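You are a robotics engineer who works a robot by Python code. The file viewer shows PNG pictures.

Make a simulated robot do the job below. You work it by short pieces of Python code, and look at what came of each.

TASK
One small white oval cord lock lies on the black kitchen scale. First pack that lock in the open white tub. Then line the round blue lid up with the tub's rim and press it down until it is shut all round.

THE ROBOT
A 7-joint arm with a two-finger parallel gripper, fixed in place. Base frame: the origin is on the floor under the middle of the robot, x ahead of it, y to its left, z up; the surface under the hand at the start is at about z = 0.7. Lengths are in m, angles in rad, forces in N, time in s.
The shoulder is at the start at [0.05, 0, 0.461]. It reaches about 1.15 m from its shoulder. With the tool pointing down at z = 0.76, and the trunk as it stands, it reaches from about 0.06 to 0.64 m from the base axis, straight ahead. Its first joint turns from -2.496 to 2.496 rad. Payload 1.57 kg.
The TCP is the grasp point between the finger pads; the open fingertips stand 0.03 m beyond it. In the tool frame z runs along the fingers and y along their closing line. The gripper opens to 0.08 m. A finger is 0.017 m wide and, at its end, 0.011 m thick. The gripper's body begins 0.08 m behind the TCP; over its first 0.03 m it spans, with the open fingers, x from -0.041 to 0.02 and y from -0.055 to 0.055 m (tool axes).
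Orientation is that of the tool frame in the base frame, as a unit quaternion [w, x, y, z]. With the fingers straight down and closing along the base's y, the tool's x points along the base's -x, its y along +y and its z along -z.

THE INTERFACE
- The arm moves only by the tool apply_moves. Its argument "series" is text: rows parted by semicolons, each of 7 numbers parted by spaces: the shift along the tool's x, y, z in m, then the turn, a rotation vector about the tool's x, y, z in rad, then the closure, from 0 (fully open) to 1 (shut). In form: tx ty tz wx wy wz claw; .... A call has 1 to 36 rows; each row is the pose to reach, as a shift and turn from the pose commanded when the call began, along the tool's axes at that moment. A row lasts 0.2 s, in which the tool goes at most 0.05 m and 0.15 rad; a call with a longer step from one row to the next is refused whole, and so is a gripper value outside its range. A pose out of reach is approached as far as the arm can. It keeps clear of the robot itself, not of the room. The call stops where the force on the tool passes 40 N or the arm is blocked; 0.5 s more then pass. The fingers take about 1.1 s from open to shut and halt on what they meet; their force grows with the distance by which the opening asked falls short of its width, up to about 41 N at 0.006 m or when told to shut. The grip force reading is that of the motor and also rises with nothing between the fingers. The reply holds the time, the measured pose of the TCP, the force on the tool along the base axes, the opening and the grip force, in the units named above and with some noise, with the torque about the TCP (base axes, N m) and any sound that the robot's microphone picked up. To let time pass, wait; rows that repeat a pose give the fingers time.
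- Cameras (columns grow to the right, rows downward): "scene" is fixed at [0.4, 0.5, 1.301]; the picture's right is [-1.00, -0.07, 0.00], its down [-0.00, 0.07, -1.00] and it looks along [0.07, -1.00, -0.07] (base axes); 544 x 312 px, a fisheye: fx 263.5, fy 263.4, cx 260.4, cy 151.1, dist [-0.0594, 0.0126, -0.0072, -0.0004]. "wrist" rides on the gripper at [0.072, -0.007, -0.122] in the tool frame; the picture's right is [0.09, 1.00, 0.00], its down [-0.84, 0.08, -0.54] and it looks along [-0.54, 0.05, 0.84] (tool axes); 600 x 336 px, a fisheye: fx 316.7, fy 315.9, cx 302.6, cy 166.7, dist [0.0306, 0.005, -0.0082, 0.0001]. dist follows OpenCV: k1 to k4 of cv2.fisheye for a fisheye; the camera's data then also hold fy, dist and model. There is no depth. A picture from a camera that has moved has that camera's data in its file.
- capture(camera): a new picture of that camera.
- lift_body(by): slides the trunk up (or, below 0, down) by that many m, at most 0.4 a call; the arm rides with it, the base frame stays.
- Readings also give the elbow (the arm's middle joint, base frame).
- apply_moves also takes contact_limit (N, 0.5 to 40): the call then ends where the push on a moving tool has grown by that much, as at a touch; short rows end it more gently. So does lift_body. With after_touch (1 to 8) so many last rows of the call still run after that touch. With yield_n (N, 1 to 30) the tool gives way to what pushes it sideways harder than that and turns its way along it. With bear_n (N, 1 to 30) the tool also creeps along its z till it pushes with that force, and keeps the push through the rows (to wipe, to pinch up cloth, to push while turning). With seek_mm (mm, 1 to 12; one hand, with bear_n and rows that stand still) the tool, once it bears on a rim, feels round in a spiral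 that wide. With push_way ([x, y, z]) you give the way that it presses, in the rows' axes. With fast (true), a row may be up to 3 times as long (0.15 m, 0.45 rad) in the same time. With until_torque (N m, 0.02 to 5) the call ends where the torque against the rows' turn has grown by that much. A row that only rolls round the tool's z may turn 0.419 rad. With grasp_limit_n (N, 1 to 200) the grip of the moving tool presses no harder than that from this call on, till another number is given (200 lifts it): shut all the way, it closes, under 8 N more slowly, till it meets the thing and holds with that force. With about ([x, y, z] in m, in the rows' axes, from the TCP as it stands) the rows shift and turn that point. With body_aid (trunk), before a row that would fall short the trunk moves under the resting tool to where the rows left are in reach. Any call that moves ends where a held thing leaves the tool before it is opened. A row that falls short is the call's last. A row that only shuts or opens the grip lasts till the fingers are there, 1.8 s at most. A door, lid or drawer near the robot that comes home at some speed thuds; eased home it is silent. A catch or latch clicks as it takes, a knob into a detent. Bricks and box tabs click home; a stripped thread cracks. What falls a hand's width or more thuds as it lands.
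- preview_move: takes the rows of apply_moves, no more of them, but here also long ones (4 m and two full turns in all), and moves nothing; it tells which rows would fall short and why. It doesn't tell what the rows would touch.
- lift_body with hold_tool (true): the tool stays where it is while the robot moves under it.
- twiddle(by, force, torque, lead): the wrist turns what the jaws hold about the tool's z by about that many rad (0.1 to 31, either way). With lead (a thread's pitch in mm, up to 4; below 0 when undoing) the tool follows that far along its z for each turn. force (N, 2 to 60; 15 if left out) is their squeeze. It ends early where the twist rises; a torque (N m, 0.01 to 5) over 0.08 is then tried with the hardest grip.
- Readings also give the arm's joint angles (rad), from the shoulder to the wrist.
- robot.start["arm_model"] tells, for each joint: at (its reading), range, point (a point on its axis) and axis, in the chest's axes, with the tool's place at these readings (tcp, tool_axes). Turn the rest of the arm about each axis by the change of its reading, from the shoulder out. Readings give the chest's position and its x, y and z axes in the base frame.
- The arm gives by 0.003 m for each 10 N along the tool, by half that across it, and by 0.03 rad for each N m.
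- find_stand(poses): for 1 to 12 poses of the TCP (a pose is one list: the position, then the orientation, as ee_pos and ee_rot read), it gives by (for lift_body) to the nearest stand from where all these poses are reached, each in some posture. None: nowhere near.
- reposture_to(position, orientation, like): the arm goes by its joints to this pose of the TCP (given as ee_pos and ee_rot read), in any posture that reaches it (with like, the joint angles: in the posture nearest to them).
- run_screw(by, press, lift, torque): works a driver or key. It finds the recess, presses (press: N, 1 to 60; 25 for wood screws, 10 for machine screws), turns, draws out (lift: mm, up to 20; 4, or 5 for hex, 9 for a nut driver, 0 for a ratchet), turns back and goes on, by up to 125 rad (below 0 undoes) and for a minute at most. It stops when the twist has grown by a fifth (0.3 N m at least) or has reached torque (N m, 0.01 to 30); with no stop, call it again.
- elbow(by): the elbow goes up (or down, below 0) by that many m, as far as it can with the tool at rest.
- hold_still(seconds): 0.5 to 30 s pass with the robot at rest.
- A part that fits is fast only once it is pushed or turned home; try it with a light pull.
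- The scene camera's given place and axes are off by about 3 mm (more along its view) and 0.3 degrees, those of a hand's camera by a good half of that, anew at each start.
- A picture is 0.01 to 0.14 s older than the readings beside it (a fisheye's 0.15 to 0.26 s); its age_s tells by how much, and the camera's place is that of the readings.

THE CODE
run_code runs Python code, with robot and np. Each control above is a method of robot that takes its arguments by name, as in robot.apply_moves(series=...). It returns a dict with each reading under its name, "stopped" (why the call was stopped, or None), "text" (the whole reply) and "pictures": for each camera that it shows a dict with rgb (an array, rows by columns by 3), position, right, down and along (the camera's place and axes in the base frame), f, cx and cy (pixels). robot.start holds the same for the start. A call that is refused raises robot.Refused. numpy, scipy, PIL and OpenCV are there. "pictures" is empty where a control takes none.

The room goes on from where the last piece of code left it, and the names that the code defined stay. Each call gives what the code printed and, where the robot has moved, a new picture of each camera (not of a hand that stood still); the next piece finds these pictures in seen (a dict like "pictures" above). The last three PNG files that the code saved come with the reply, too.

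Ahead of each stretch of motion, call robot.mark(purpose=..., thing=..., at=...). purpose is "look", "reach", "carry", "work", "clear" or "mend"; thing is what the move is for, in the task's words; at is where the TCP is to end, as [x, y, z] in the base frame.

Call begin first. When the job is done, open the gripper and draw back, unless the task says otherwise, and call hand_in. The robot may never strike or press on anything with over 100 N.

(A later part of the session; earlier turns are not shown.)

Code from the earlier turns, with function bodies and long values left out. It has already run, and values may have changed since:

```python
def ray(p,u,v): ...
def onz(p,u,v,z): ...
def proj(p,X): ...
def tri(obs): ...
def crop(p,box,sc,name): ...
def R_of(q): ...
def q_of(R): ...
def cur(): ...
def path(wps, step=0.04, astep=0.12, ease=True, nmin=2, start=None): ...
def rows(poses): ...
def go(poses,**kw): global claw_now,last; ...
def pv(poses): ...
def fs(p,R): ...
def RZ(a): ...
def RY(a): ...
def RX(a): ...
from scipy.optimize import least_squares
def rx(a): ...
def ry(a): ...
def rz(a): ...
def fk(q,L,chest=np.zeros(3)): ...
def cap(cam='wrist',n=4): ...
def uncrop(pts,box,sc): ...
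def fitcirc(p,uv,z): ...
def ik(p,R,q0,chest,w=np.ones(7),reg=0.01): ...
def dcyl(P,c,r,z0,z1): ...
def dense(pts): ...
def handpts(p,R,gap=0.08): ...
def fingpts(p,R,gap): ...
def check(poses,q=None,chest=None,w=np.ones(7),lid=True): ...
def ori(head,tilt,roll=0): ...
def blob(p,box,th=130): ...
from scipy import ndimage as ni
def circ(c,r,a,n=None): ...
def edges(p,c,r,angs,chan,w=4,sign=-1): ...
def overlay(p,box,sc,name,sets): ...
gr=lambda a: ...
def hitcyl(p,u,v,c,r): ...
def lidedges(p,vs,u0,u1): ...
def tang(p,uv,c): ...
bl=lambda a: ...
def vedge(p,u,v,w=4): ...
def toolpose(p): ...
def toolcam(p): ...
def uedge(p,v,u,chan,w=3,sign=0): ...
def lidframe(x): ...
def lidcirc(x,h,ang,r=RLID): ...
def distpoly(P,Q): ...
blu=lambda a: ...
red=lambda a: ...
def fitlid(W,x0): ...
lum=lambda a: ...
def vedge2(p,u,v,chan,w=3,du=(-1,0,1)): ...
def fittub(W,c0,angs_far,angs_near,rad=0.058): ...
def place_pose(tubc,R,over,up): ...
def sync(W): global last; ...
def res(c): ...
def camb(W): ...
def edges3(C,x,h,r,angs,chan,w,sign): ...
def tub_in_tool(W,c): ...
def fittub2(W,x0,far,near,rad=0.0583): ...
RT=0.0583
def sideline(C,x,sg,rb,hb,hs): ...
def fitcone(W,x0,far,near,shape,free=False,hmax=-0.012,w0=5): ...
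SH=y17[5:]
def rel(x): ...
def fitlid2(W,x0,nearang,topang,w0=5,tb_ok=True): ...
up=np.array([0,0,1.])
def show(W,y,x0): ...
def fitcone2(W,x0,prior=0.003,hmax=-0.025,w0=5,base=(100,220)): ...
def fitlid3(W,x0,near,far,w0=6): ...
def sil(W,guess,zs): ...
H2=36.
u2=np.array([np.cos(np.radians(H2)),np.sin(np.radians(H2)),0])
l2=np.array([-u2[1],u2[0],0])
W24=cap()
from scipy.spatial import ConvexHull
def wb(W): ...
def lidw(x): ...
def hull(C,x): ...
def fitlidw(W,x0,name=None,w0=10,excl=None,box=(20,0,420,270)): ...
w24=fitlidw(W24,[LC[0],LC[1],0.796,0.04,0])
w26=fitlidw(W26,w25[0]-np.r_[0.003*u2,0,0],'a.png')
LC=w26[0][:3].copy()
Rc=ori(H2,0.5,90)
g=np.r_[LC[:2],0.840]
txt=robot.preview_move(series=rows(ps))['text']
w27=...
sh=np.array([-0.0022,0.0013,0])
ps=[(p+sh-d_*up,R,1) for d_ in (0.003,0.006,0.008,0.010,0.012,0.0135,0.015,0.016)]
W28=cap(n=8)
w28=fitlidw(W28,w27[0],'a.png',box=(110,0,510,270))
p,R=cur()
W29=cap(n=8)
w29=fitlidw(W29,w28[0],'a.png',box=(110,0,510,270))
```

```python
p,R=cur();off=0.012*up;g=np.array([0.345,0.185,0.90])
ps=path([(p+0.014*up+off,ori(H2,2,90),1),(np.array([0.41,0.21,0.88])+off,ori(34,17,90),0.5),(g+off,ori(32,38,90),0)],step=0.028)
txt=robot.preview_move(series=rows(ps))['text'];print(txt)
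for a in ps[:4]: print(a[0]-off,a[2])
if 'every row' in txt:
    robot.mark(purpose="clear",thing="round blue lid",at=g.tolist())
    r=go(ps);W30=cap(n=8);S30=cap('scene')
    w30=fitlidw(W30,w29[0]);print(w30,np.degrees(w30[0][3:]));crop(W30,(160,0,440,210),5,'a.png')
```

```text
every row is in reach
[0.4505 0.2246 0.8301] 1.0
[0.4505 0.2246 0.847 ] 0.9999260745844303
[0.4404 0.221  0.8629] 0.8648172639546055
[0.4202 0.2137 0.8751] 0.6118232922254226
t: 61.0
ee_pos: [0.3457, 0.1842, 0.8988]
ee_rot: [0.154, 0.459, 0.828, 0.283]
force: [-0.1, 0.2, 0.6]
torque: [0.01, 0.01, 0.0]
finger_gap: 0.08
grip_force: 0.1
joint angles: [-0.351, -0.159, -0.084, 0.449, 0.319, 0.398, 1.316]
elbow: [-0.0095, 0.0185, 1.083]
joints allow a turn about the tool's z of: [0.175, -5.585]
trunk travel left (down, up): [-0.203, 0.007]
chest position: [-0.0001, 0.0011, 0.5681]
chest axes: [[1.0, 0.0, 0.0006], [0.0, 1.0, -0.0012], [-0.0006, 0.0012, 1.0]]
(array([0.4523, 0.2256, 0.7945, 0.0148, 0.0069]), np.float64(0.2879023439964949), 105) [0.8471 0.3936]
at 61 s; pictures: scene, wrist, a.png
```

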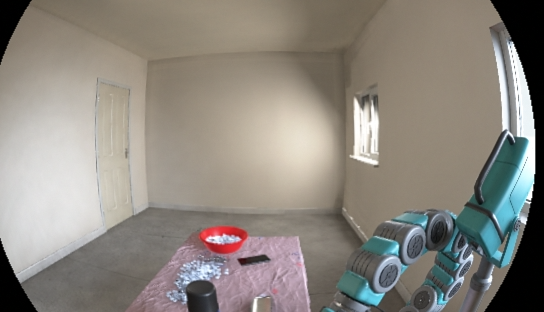

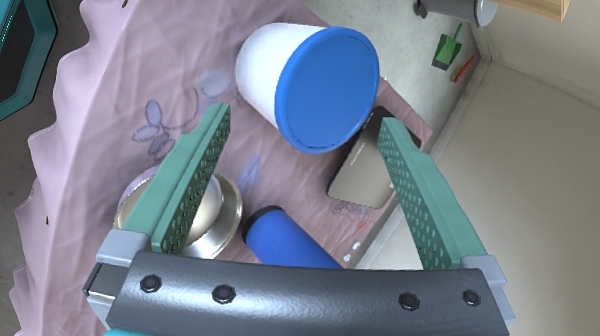

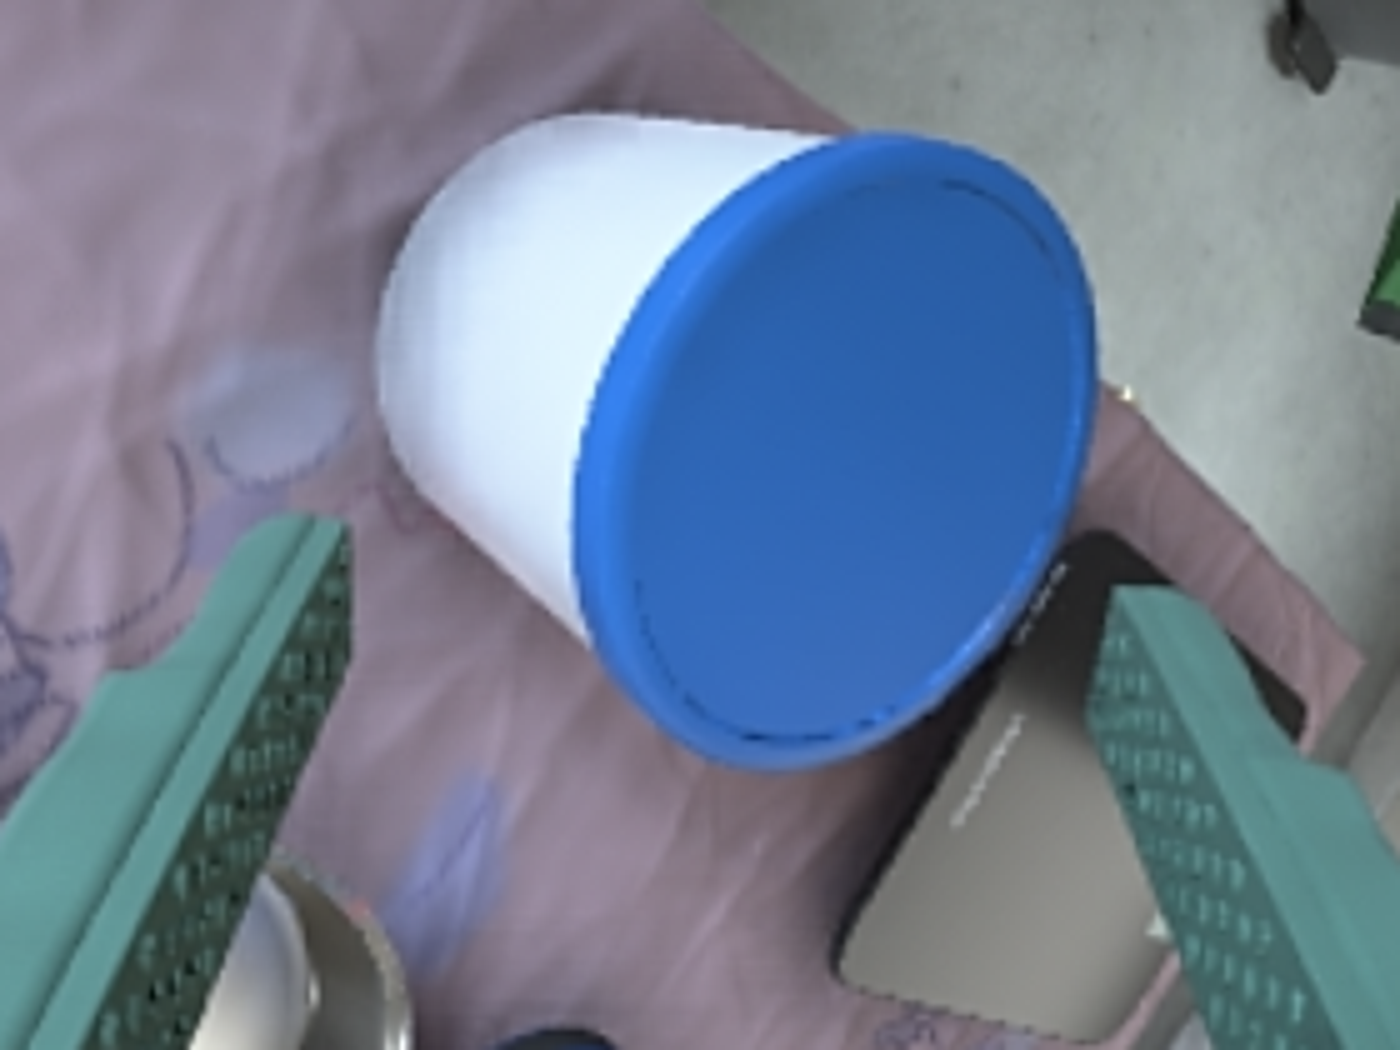

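```python
def tubhull(C,c):
    P=np.vstack([circ(c,RT,np.arange(0,360,2.)),circ(c-[0,0,SH[1]],SH[0],np.arange(0,360,2.))])
    o=C['position'];a=c-o;a/=np.linalg.norm(a);b=np.cross(a,[0.3,0.5,0.1]);b/=np.linalg.norm(b);c_=np.cross(a,b)
    D=P-o;i=ConvexHull(np.stack([D@b,D@c_],1)/(D@a)[:,None]).vertices;P=P[np.r_[i,i[0]]]
    P=np.vstack([np.linspace(A,B_,max(1,int(np.linalg.norm(A-B_)/0.003)),endpoint=False) for A,B_ in zip(P[:-1],P[1:])]+[P[-1:]])
    return proj(C,P),P
for nm,W,w in (('before',W24,w24),('after',W30,w30)):
    C=wb(W);c=np.r_[w[0][:2],0.80];img=ni.gaussian_filter(W['rgb'][...,1].astype(float),0.5)
    for it in range(3):
        H,P=tubhull(C,c);cen=H.mean(0);E=[]
        for A,B_,X in zip(H[:-1],H[1:],P):
            if X[2]>0.78: continue
            t=(B_-A)/np.linalg.norm(B_-A);n=np.array([t[1],-t[0]]);n*=np.sign(n@(A-cen));ss=np.arange(-4,4,0.1)
            v=ni.map_coordinates(img,[A[1]+ss*n[1],A[0]+ss*n[0]],order=3,mode='nearest');E.append(A+n*ss[(-np.gradient(v)).argmax()])
        r=least_squares(lambda y:distpoly(np.array(E),tubhull(C,y)[0]),c,x_scale=0.001,loss='soft_l1',f_scale=0.5);c=r.x
    d=w[0][:3]-c;print(nm,c,r.fun.std(),'lid offset',d@u2,d@l2,'lip z far/left/near/right',(circ([0,0,0],0.06,np.array([0.,90,180,270]))@lidw(w[0]).T+d)[:,2])
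```

```text
before [0.4548 0.2257 0.8013] 0.17823152455915153 lid offset 0.0011550697506122886 0.0003787172358391949 lip z far/left/near/right [-0.0063 -0.002   0.0015 -0.0029]
after [0.4525 0.2255 0.8008] 0.5082284732746444 lid offset -0.00014992011783812248 0.0001766616464716369 lip z far/left/near/right [-0.0072 -0.0059 -0.0054 -0.0067]
at 61 s; pictures: none, as the robot has not moved
```

Request:
hand_in()

```text
Handed in.
```

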